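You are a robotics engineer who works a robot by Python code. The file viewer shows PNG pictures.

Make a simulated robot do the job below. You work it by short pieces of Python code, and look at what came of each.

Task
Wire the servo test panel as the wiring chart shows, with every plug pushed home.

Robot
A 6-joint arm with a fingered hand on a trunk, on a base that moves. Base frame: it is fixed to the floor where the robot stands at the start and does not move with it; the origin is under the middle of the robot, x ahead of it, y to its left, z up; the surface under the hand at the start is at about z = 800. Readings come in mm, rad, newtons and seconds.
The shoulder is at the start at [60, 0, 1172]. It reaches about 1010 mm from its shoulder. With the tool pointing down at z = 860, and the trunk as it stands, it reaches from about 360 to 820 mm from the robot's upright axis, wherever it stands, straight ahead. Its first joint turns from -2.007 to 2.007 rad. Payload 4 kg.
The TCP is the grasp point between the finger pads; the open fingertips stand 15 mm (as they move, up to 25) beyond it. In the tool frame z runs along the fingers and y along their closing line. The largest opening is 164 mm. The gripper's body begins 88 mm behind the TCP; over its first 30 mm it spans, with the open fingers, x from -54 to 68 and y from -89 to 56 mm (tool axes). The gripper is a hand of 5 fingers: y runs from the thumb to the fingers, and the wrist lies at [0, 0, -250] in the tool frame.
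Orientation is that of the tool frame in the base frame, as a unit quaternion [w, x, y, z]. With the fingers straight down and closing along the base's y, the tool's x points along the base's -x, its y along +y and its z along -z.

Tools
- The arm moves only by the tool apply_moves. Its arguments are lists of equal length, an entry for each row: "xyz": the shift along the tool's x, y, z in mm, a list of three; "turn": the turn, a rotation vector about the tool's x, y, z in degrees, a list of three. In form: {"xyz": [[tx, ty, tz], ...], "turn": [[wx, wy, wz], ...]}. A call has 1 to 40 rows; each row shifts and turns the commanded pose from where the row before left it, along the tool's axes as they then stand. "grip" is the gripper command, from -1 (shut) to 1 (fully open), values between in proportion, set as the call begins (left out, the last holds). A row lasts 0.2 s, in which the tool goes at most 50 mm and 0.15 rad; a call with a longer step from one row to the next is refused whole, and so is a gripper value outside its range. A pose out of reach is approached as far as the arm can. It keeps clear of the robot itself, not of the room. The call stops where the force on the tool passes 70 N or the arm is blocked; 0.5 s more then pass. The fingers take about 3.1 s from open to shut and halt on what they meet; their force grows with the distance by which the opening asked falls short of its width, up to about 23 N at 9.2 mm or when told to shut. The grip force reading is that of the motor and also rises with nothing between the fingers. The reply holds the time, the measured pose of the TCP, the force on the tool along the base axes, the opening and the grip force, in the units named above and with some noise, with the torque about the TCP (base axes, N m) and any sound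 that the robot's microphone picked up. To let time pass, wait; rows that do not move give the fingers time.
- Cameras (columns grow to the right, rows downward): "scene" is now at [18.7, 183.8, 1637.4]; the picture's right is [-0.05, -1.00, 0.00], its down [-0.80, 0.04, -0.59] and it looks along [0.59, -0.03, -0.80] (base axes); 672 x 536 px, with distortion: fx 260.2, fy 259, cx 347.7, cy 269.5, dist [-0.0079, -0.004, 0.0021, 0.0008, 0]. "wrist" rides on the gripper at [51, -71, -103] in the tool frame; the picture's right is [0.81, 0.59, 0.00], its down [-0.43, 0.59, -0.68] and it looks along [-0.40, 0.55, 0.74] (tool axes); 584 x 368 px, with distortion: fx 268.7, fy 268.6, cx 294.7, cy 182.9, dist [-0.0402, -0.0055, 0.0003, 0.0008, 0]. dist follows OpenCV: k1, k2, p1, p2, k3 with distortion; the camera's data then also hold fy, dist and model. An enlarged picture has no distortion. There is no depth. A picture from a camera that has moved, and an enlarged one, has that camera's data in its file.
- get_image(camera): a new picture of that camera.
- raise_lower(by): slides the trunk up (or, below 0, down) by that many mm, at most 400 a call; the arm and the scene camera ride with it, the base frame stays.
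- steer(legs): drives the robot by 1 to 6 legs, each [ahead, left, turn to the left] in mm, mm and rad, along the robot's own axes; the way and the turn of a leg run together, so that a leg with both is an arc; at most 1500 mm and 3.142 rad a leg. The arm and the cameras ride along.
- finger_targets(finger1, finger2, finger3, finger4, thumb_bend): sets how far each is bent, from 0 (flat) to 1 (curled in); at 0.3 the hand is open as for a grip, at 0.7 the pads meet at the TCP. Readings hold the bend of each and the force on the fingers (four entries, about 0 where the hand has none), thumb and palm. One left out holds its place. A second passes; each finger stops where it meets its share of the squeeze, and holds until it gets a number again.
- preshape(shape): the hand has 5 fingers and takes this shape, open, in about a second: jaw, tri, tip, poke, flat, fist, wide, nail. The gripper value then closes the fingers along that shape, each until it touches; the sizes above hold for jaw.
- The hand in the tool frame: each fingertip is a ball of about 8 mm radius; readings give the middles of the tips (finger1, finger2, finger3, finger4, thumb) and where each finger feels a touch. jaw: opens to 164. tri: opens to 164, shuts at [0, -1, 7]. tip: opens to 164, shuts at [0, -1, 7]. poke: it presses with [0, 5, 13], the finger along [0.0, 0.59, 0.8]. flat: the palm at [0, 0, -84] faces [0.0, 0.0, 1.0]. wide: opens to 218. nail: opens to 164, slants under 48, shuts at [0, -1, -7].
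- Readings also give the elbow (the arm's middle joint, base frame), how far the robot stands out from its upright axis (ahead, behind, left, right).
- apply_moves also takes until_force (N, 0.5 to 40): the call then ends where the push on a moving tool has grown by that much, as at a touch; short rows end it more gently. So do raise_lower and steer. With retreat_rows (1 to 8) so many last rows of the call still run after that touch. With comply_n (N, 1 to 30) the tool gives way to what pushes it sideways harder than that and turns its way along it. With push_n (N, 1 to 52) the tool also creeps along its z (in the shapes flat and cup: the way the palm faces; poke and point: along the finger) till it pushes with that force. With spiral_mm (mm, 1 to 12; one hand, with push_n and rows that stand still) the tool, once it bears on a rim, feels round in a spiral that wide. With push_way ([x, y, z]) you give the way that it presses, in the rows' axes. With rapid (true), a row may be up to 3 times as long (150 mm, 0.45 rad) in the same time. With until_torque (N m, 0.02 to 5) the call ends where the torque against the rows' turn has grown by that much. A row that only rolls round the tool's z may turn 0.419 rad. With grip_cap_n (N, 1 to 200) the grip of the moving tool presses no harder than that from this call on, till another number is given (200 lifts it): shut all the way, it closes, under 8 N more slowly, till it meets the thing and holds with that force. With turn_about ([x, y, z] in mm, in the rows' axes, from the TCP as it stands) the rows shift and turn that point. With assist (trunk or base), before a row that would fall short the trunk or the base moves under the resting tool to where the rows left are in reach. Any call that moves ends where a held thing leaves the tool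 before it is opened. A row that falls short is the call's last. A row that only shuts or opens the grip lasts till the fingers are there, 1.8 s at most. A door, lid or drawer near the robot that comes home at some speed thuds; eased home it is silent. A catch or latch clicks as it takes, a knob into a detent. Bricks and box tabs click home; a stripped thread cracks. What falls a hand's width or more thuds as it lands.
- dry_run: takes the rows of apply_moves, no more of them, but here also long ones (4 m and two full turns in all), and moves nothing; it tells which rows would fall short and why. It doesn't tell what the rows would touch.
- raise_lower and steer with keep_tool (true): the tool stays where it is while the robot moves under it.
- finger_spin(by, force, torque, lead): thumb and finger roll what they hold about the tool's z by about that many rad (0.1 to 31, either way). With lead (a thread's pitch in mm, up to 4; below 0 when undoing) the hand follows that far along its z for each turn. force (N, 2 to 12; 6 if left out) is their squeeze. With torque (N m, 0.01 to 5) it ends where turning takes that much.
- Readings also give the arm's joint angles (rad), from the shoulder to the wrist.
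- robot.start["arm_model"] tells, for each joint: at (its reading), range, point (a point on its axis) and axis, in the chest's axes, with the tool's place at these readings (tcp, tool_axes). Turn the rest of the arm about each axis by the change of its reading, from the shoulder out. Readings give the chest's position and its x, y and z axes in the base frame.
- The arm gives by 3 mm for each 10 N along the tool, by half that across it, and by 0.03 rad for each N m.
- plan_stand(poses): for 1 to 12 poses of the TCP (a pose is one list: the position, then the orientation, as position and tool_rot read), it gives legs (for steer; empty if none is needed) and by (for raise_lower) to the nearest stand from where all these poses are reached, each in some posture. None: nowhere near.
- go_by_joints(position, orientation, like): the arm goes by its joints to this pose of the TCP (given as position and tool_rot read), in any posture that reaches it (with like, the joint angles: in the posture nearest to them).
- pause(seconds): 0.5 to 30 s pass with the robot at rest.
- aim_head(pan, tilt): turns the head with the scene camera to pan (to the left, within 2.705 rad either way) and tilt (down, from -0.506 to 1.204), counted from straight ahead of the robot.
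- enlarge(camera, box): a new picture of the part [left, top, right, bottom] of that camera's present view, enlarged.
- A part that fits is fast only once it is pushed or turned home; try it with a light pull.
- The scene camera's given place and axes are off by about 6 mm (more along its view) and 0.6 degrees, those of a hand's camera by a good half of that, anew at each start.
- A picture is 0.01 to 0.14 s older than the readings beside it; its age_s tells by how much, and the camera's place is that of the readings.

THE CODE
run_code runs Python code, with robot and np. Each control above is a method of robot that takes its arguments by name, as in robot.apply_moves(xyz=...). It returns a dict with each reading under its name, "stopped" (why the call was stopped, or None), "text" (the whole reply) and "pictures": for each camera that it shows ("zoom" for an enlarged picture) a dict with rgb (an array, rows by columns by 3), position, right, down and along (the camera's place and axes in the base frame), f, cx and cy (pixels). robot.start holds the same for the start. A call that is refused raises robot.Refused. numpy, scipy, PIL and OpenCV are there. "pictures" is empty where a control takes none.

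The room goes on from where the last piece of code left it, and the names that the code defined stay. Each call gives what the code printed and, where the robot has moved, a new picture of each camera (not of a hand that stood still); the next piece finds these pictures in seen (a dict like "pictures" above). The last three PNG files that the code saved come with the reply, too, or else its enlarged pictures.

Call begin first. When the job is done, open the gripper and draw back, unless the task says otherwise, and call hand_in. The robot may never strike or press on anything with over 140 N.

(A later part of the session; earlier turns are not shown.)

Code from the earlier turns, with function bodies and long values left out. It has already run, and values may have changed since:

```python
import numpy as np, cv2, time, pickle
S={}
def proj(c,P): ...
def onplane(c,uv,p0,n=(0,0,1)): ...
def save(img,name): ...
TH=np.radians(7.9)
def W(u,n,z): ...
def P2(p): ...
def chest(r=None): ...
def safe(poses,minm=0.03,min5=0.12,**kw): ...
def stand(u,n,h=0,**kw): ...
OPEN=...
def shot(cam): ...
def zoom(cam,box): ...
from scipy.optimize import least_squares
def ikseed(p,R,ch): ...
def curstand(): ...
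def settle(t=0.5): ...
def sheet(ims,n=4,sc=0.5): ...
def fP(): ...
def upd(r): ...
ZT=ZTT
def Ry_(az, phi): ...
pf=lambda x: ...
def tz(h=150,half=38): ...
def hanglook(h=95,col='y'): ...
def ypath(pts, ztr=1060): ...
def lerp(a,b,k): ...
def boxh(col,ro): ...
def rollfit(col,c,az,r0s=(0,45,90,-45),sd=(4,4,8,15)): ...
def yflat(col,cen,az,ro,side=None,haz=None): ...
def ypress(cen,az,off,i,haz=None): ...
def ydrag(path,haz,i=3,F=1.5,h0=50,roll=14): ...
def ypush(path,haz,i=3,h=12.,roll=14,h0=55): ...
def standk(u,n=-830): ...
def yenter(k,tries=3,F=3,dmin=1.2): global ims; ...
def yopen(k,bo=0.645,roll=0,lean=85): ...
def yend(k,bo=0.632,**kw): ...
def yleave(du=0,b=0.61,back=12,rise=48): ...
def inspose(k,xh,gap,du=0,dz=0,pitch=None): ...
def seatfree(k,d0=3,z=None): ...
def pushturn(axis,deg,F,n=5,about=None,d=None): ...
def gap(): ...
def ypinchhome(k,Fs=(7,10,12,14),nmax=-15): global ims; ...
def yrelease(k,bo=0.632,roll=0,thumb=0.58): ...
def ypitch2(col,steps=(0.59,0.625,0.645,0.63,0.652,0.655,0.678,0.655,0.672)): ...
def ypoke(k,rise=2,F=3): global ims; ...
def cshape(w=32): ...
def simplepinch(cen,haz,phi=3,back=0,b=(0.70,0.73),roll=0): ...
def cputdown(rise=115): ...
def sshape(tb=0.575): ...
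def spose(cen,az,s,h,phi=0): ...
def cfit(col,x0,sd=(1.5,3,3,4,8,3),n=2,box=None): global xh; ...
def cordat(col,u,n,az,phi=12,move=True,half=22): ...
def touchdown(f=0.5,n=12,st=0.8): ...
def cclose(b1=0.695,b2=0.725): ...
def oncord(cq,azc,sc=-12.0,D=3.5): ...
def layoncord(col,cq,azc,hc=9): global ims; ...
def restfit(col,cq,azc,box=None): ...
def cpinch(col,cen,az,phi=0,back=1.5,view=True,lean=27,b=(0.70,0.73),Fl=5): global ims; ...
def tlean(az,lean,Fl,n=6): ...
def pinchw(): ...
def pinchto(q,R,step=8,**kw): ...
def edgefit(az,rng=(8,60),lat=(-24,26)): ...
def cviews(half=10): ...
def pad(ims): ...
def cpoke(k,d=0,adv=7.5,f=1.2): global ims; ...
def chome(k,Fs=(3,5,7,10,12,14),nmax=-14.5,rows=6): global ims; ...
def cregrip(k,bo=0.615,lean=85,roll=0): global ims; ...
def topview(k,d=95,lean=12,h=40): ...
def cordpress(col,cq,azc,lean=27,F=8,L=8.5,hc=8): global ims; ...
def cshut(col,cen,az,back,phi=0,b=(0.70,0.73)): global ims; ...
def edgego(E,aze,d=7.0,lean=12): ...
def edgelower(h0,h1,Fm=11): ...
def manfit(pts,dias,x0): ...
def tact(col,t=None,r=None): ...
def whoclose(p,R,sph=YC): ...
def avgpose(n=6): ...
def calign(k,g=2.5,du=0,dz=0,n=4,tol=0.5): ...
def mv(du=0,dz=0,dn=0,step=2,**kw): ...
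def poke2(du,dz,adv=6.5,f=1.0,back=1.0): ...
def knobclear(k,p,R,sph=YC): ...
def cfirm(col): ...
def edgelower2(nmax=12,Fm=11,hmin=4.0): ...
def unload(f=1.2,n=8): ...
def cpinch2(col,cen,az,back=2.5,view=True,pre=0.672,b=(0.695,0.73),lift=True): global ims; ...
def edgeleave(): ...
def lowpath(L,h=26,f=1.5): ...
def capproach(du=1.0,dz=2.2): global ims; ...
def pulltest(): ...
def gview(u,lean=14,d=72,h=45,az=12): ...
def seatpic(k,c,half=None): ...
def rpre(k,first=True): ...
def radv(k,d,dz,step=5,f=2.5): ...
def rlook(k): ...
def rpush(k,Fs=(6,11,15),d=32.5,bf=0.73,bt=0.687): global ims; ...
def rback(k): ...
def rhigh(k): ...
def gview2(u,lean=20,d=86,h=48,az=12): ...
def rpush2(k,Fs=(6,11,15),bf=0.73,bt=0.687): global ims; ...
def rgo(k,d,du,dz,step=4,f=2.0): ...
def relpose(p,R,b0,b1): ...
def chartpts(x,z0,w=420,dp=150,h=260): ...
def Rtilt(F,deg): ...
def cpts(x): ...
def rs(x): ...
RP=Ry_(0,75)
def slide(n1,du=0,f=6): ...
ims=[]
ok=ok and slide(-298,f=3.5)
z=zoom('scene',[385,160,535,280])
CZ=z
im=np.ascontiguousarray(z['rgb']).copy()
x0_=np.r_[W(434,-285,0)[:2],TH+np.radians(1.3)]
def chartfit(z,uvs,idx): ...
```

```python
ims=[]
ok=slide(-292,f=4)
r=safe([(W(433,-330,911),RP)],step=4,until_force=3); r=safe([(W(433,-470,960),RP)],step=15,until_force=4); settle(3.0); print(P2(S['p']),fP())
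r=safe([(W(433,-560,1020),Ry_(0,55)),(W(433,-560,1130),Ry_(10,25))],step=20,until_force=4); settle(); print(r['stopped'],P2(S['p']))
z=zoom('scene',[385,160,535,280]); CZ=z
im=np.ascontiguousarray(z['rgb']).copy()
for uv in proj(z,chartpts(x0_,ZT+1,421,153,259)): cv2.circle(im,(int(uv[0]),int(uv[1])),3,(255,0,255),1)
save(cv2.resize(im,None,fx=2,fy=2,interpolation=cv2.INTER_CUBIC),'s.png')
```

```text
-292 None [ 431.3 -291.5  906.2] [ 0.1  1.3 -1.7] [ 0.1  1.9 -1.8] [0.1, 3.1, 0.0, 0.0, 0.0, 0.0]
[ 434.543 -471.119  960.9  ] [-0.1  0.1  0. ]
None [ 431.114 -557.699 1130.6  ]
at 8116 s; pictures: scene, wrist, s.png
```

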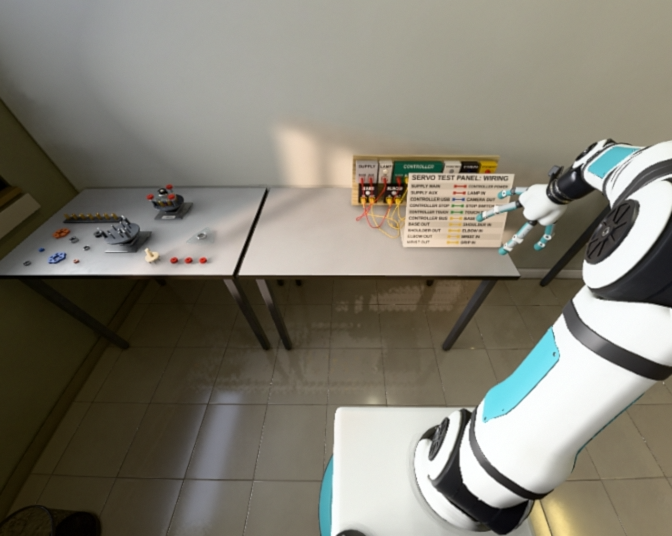

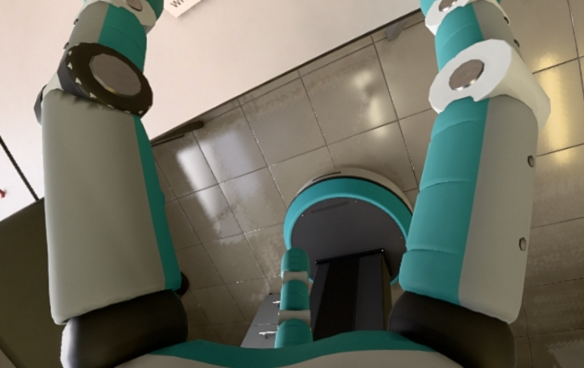

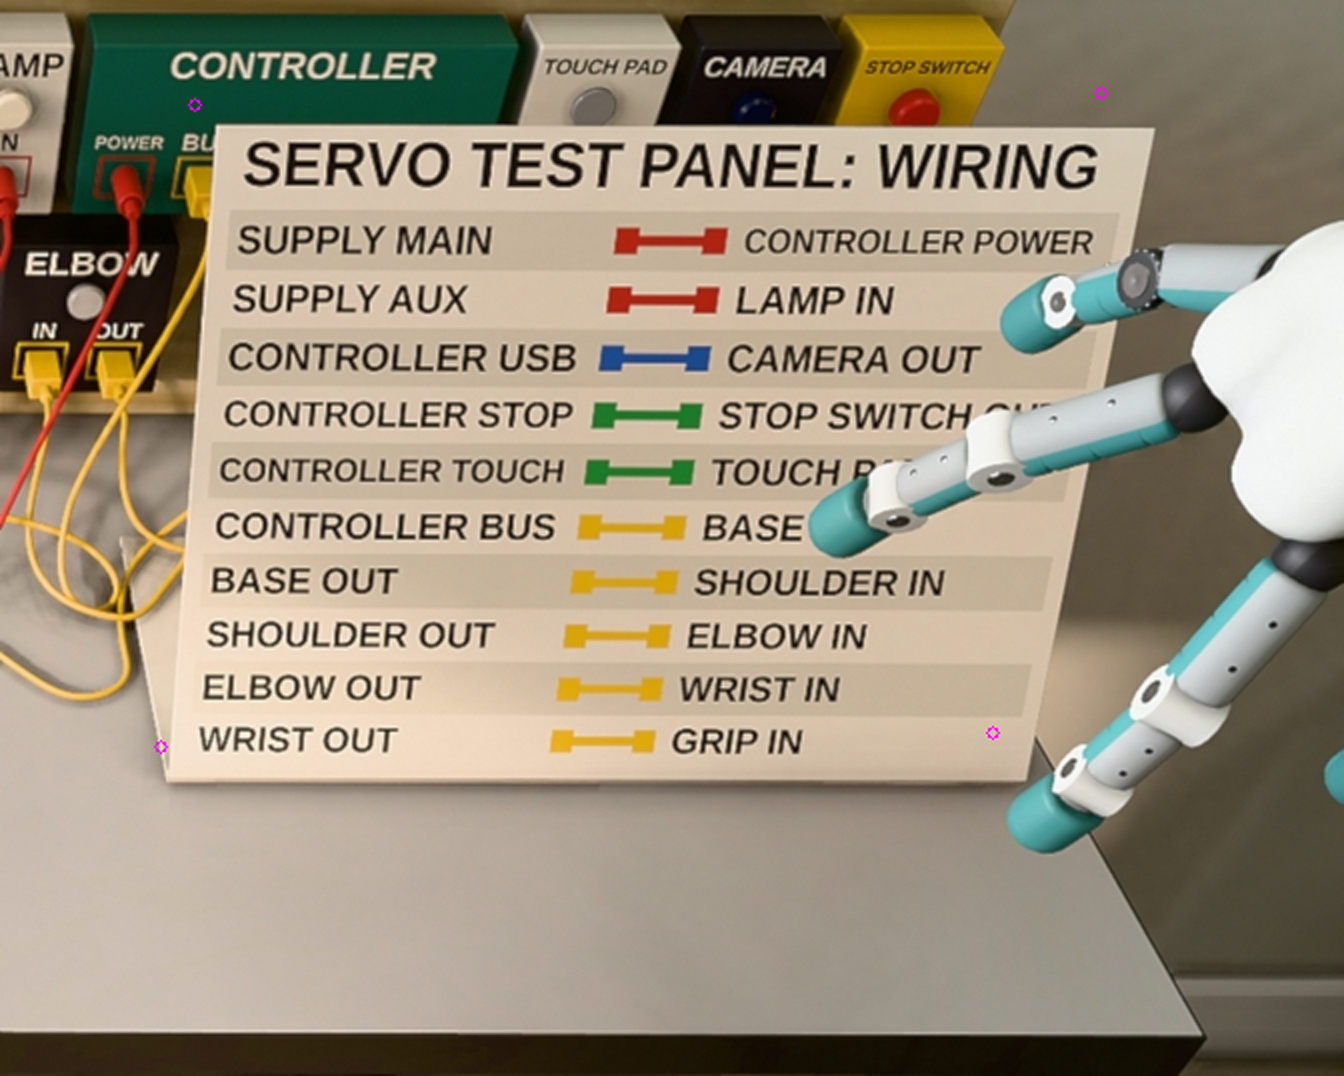

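```python
chartfit(CZ,np.array([(217,126),(1155,128),(167,781),(1026,780)])/2-0.25,[0,1,2,3])
r=upd(robot.raise_lower(by=130.0)); print(curstand(),P2(S['p']))
r=stand(165,-880,0); print(r['stopped'],curstand(),P2(S['p']),S['r']['joint angles'])
CP=np.array([51,-71,-103.]); 
def topcam(u,n=-128,zc=1235,lean=26,az=12):
    R=Ry_(az,lean); p=W(u,n,zc)-R@CP; low=(p+OPEN[:,:3]@R.T)[:,2]-OPEN[:,3]
    return p,R,low.min()
p,R,low=topcam(450); print(P2(p),low,ikseed(p,R,chest()))
```

```text
front-edge middle [ 436.1 -313.1] yaw -0.6 res 2.2 offset [  2.1 -28.1]
(np.float64(164.20872567137508), np.float64(-1158.6987536277143), np.float64(-0.004310634127855789), 1240.3) [ 432.176 -558.759 1259.5  ]
None (np.float64(164.28602224856743), np.float64(-880.5369948878778), np.float64(0.004689365872144191), 1241.4) [ 427.345 -278.889 1259.4  ] [0.583, 0.243, 0.0, 1.639, 0.368, 0.963, 2.217]
[ 403.995 -156.858 1111.3  ] 1063.0072097694645 [0.443 0.645 0.    1.437 0.406 0.73  2.233]
at 8121 s; pictures: scene, wrist
```

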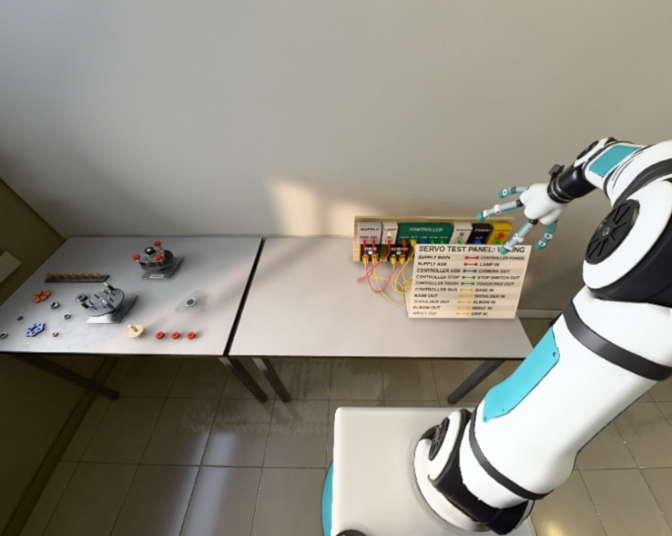

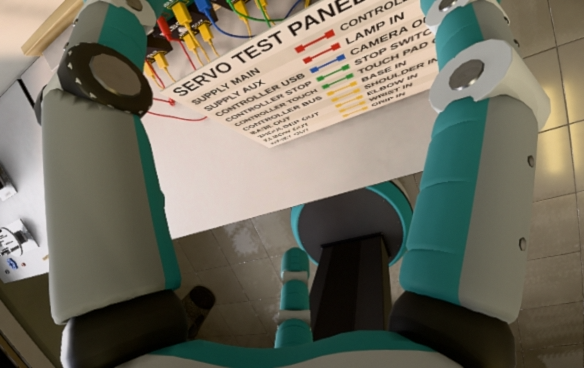

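```python
def topgo(u,**kw):
    p,R,low=topcam(u,zc=1268,**kw); assert low>1090,low
    r=safe([(p,R)],step=15,until_force=3); settle(0.8); print(r['stopped'],P2(S['p']).round(),round(low)); return shot('wrist')
c=topgo(480); 
save(cv2.resize(np.ascontiguousarray(c['rgb']),None,fx=2,fy=2,interpolation=cv2.INTER_CUBIC),'w.png')
ims=[seatpic(k,c) for k in ['TOUCH','PAD','GRIP_IN','SH_OUT','CAM','STOP']]; sheet(ims,3,0.75)
```

```text
None [ 435. -159. 1145.] 1096
at 8129 s; pictures: scene, wrist, w.png, a.png
```

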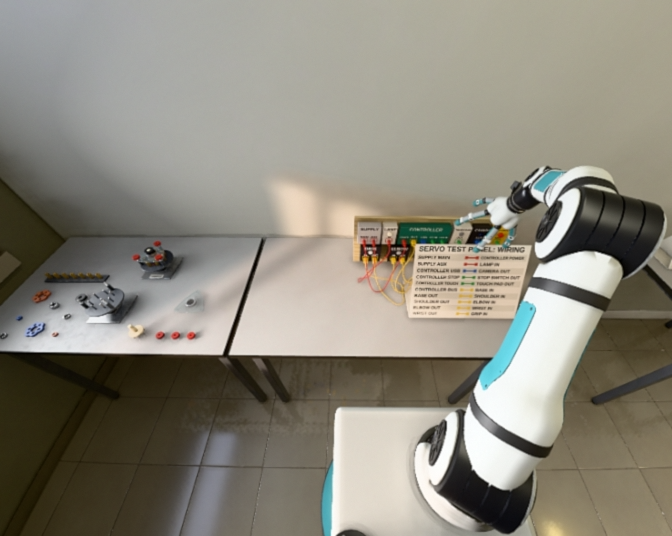

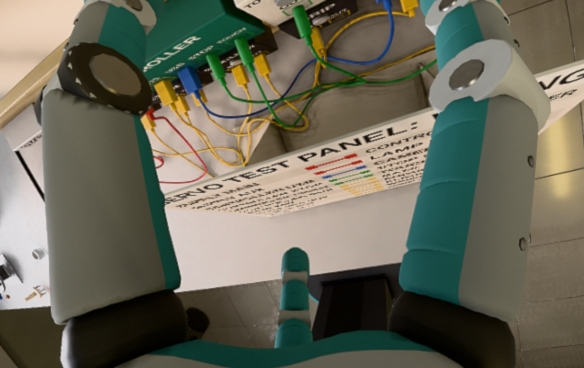

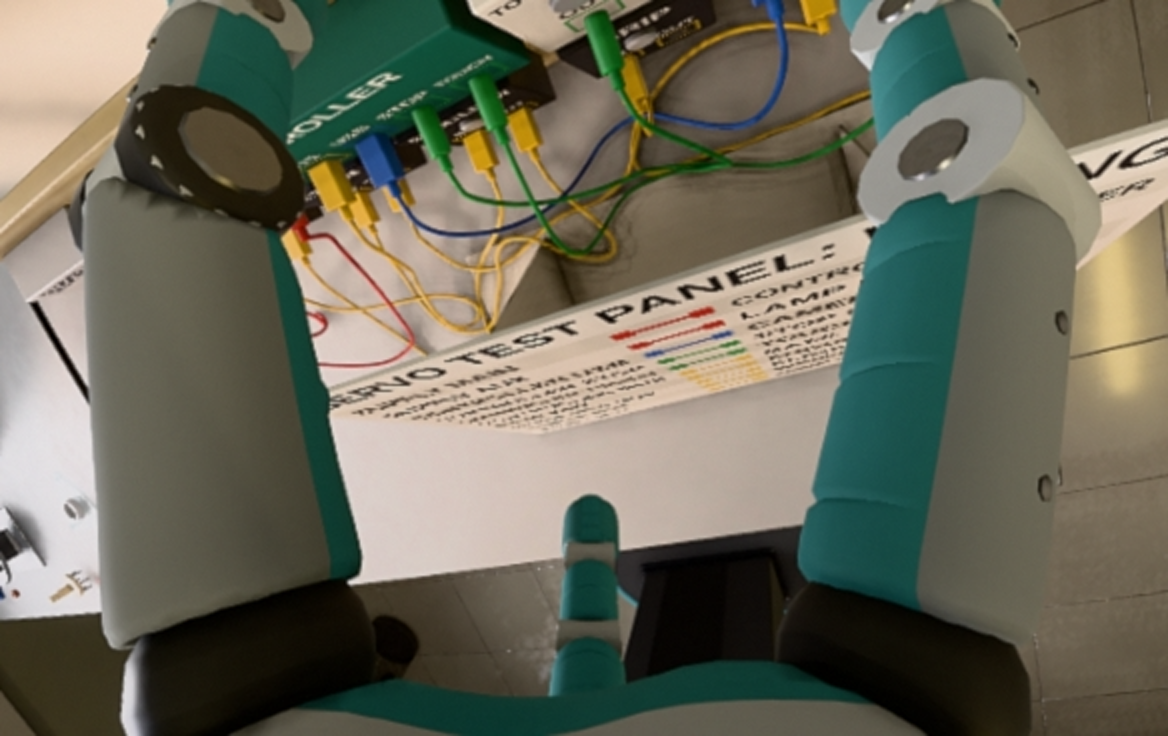

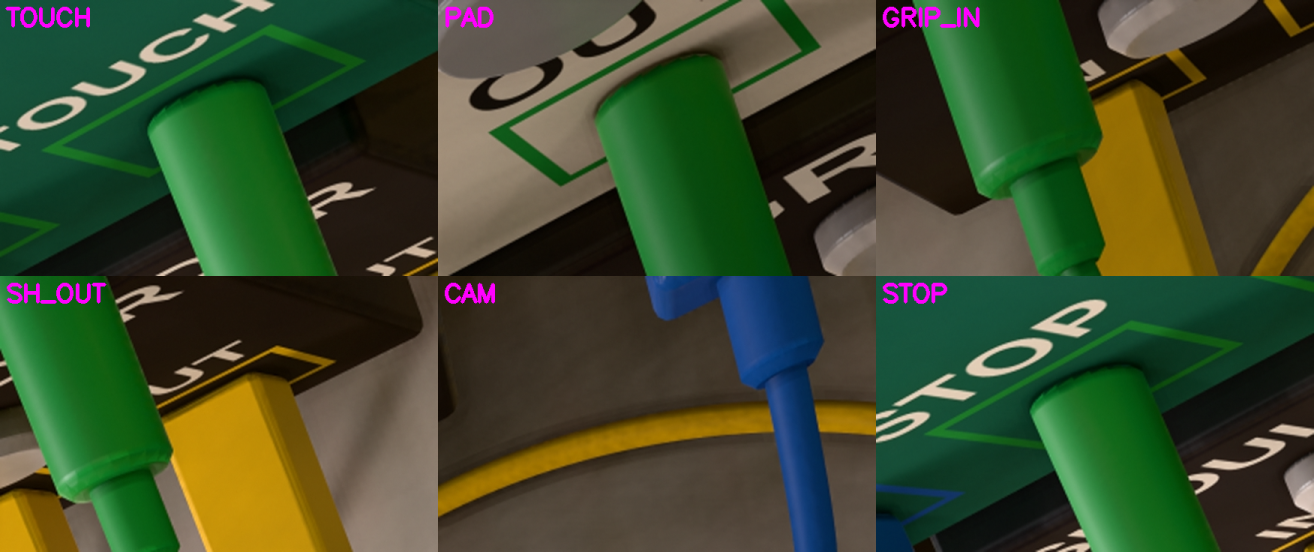

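```python
def topgo(u,lean=34,zc=1268,**kw):
    p,R,low=topcam(u,zc=zc,lean=lean,**kw); assert low>1088,low
    r=safe([(p,R)],step=15,until_force=3); settle(0.8); print(r['stopped'],P2(S['p']).round(),round(low)); return shot('wrist')
ims=[]
c=topgo(425,n=-120); ims+=[seatpic(k,c) for k in ['GRIP_IN']]
standk(300,-860)
c=topgo(560,n=-120); ims+=[seatpic(k,c) for k in ['CAM','WR_IN','WR_OUT']]
c=topgo(650,n=-120); ims+=[seatpic(k,c) for k in ['SW','WR_OUT']]
save(cv2.resize(np.ascontiguousarray(c['rgb']),None,fx=2,fy=2,interpolation=cv2.INTER_CUBIC),'w.png')
sheet(ims,3,0.75)
```

```text
Traceback (most recent call last):
  File "code614", line 5, in <module>
    c=topgo(425,n=-120); ims+=[seatpic(k,c) for k in ['GRIP_IN']]
  File "code614", line 2, in topgo
    p,R,low=topcam(u,zc=zc,lean=lean,**kw); assert low>1088,low
                                                   ^^^^^^^^
AssertionError: 1086.282088919158
at 8129 s; pictures: none, as the robot has not moved
```

```python
def topgo(u,lean=34,zc=1274,**kw):
    p,R,low=topcam(u,zc=zc,lean=lean,**kw); assert low>1088,low
    r=safe([(p,R)],step=15,until_force=3); settle(0.8); print(r['stopped'],P2(S['p']).round(),round(low)); return shot('wrist')
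ims=[]
c=topgo(425,n=-120); ims+=[seatpic(k,c) for k in ['GRIP_IN']]
standk(280,-860)
c=topgo(560,n=-120); ims+=[seatpic(k,c) for k in ['CAM','WR_IN','WR_OUT']]
c=topgo(650,n=-120); ims+=[seatpic(k,c) for k in ['SW','WR_OUT']]
save(cv2.resize(np.ascontiguousarray(c['rgb']),None,fx=2,fy=2,interpolation=cv2.INTER_CUBIC),'w.png')
sheet(ims,3,0.75)
```

```text
None [ 377. -129. 1149.] 1092
stand None [ 278.36 -863.94   -0.   1240.3 ]
None [ 510. -132. 1149.] 1092
None [ 601. -132. 1150.] 1092
at 8148 s; pictures: scene, wrist, w.png, a.png
```

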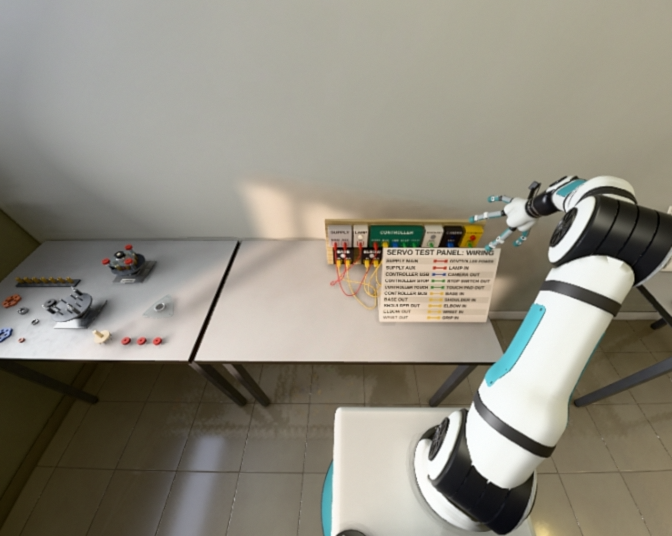

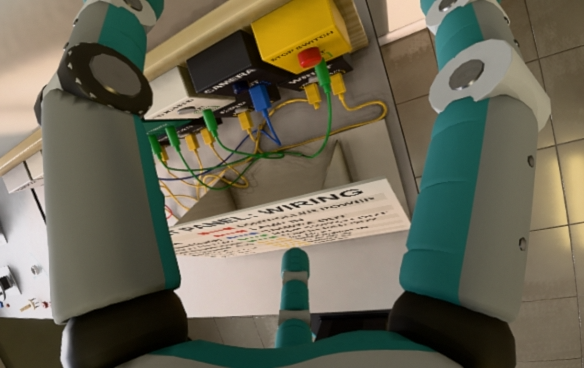

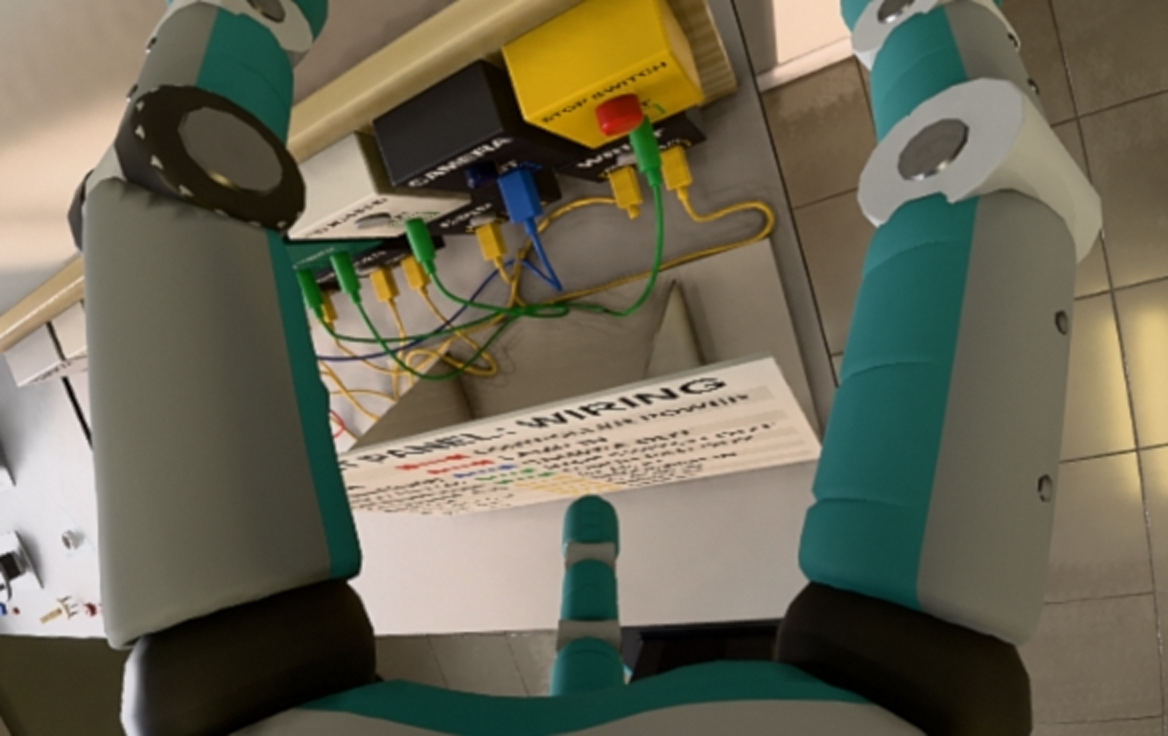

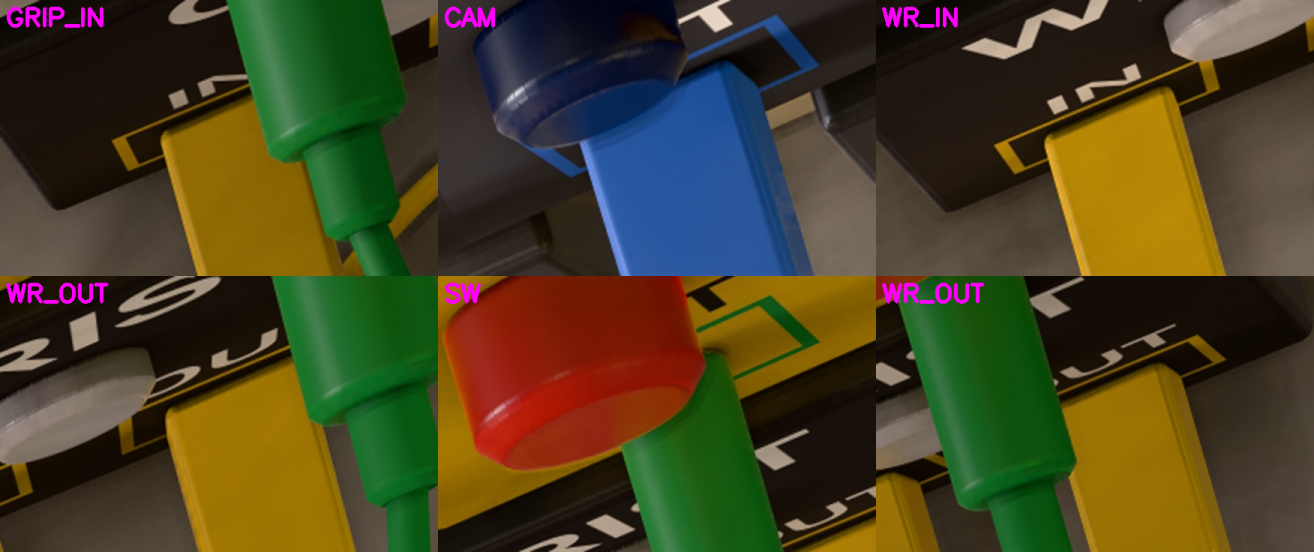

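```python
ims=[]
c=topgo(480,n=-120); standk(100,-860)
c=topgo(340,n=-120); ims+=[seatpic(k,c) for k in ['USB','SH_IN','SH_OUT']]
c=topgo(300,n=-120); ims+=[seatpic(k,c) for k in ['BUS','SH_IN']]
standk(-60,-860)
c=topgo(215,n=-120); ims+=[seatpic(k,c) for k in ['POWER','ELB_OUT','ELB_IN','LAMP']]
c=topgo(100,n=-120); ims+=[seatpic(k,c) for k in ['MAIN','AUX','BASE_OUT']]
save(cv2.resize(np.ascontiguousarray(c['rgb']),None,fx=2,fy=2,interpolation=cv2.INTER_CUBIC),'w.png')
sheet(ims,3,0.75)
```

```text
None [ 430. -130. 1147.] 1092
stand None [  99.18 -856.83   -0.   1240.9 ]
None [ 292. -133. 1149.] 1092
None [ 251. -130. 1149.] 1092
stand None [ -56.26 -856.74    0.   1240.3 ]
None [ 164. -132. 1149.] 1092
None [  51. -132. 1150.] 1092
at 8184 s; pictures: scene, wrist, w.png, a.png
```

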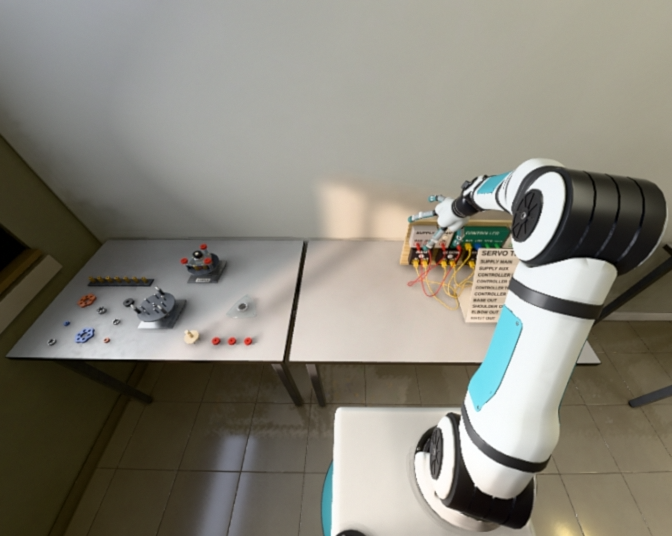

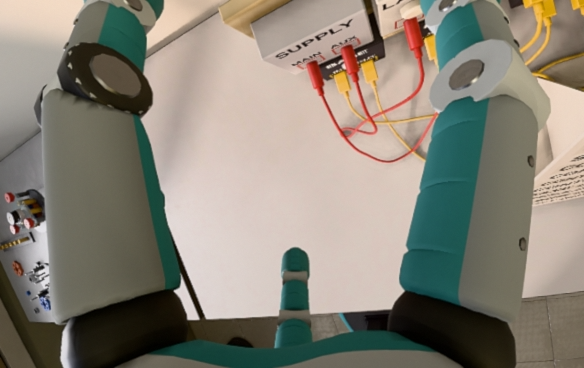

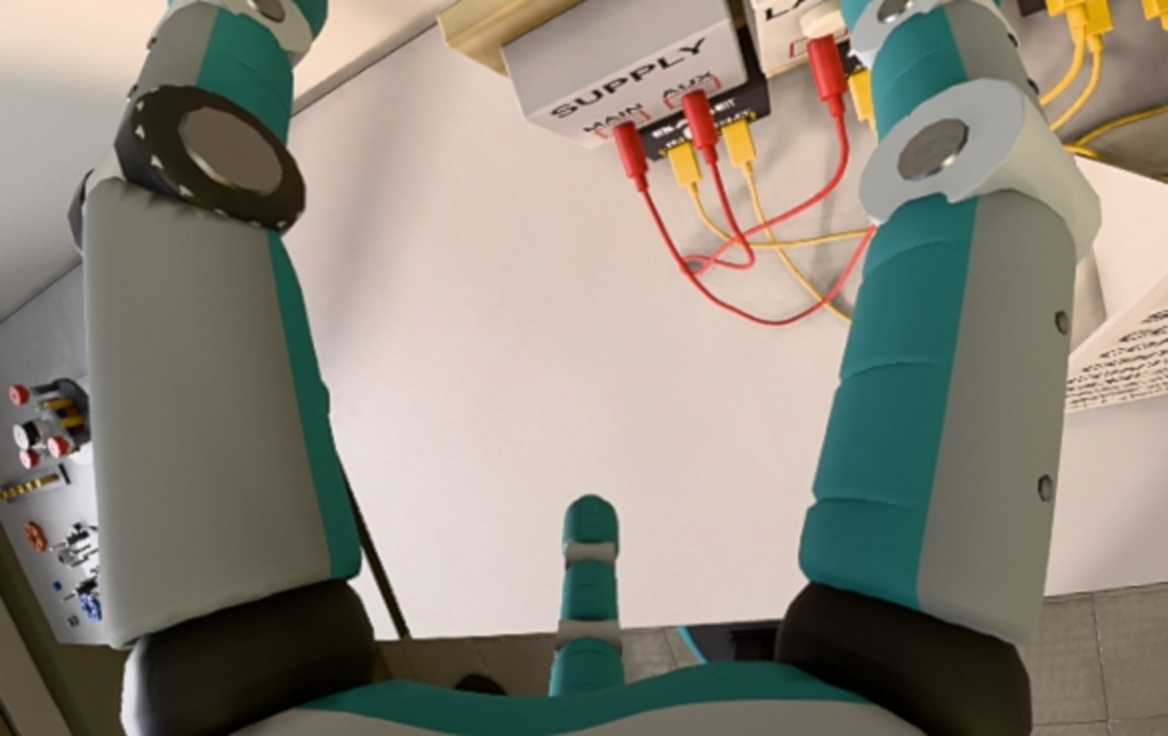

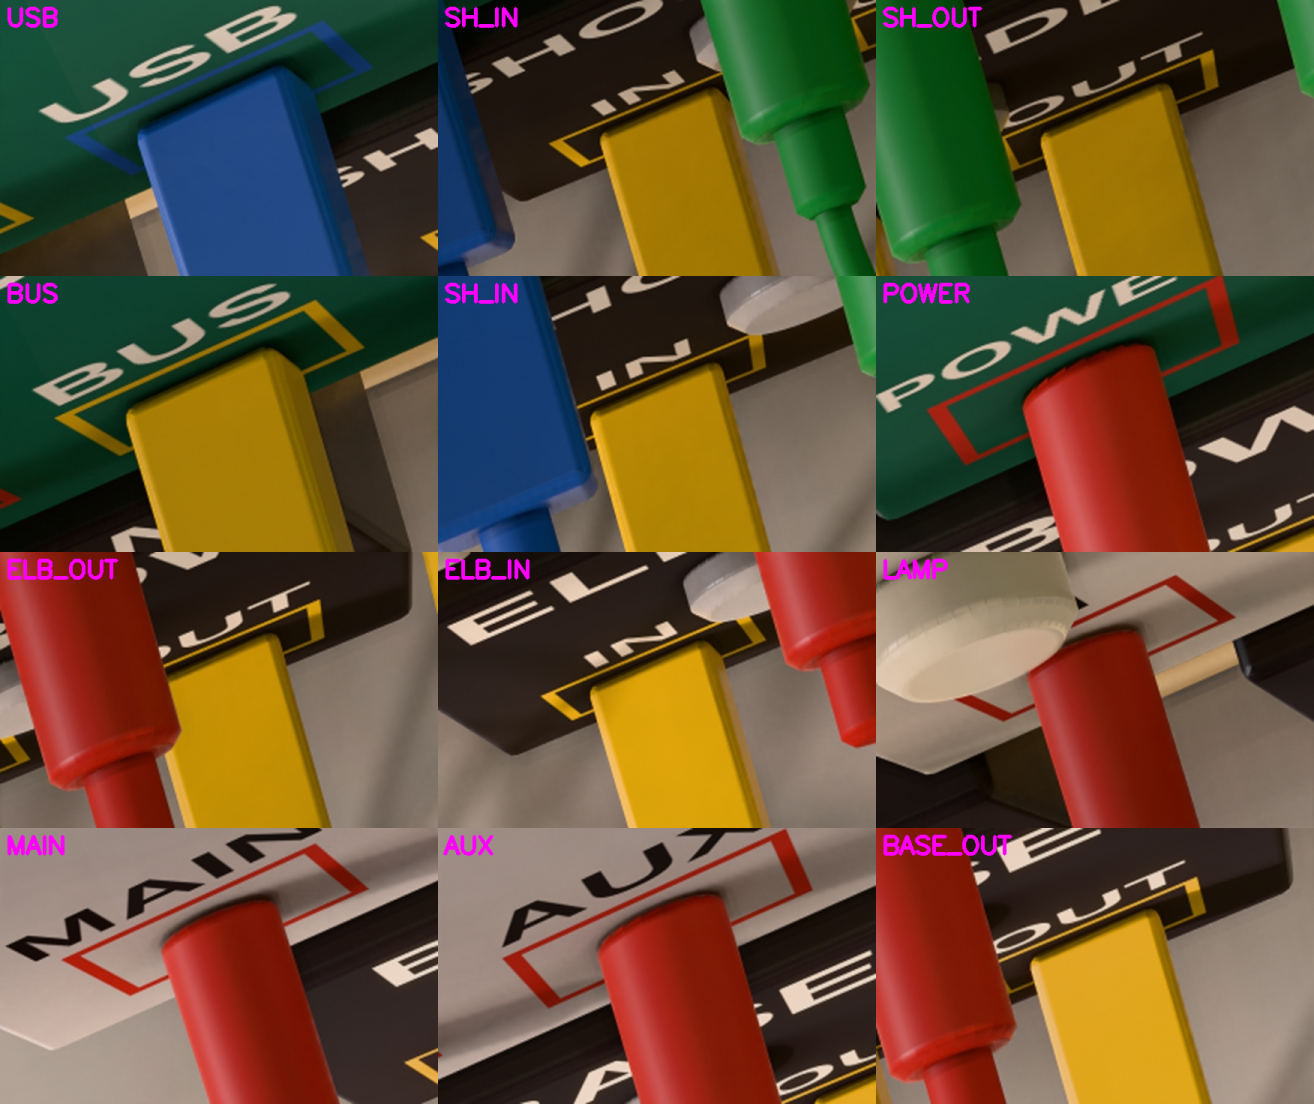

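```python
save(seatpic('BASE_IN',shot('wrist')),'a.png')
r=safe([(W(120,-330,1270),Ry_(10,20))],step=20,until_force=4); settle()
r=stand(-20,-1130,0); settle(3.0); print(r['stopped'],curstand(),P2(S['p']),S['r']['width'],S['r']['mean force'],S['r']['stops so far'])
r=safe([(W(300,-660,1220),Ry_(10,20))],step=25,until_force=4); settle(2.0); print(P2(S['p']))
c=shot('scene'); q=proj(c,chartpts(x0_,ZT+1,421,153,259)); print(q.round())
q2=proj(c,[W(0,0,1060),W(0,-300,ZT)]); print(q2.round())
x0b,x1b=min(q2[:,0].min(),q[:,0].min())-12,q[:,0].max()+22; y0b=q2[:,1].min()-12
z=zoom('scene',[x0b,y0b,x1b,y0b+(x1b-x0b)*0.8]); CZ=z
save(cv2.resize(np.ascontiguousarray(z['rgb']),None,fx=2,fy=2,interpolation=cv2.INTER_CUBIC),'s.png')
```

```text
None (np.float64(-21.19656234436233), np.float64(-1131.4141576841887), np.float64(-0.011310634127855795), 1240.9) [ 162.894 -604.893 1271.   ] 163.0 [-0.1, -0.04, -0.01] 5, the hardest at 94 N
[ 301.532 -657.746 1219.5  ]
[[444. 201.]
 [538. 199.]
 [438. 266.]
 [525. 264.]]
[[390. 184.]
 [391. 268.]]
at 8208 s; pictures: scene, wrist, a.png, s.png
```

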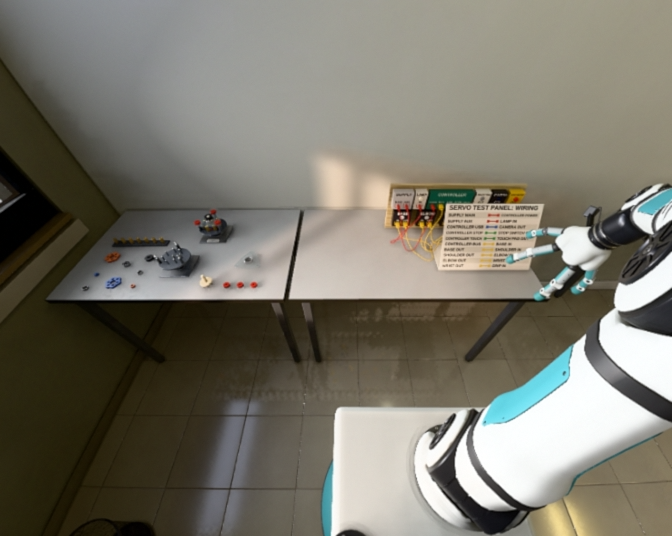

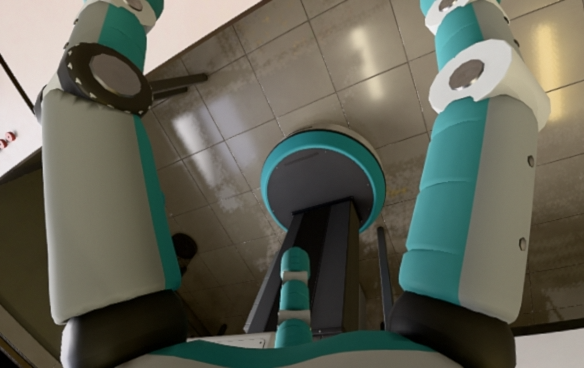

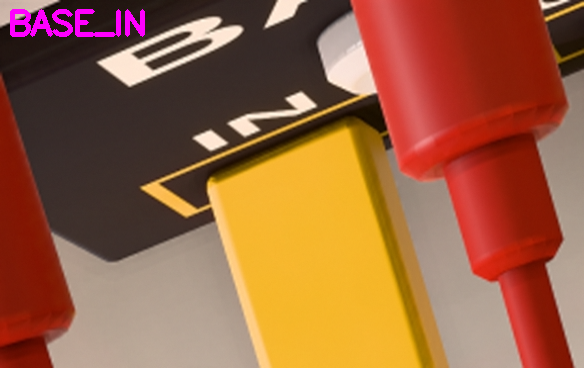

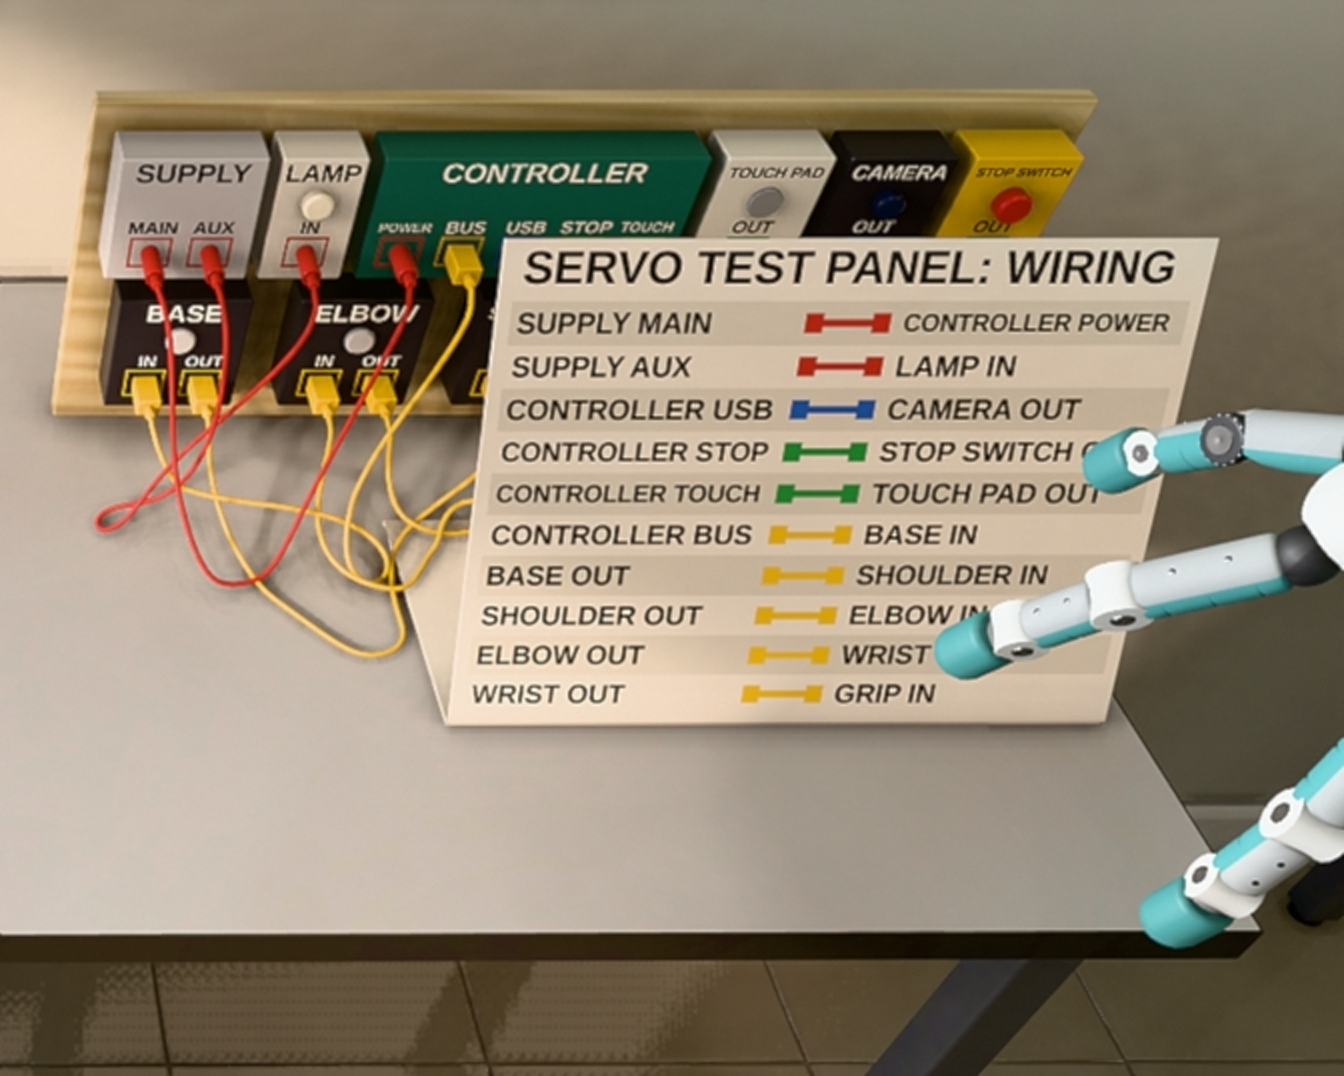

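```python
chartfit(CZ,np.array([(503,239),(1219,238),(448,724),(1105,721)])/2-0.25,[0,1,2,3])
print(S['r']['width'], P2(S['p']))
```

```text
front-edge middle [ 436.  -314.8] yaw -0.6 res 1.6 offset [  2.  -29.8]
163.0 [ 301.532 -657.746 1219.5  ]
at 8208 s; pictures: none, as the robot has not moved
```

Request:
hand_in()

```text
Handed in.
```

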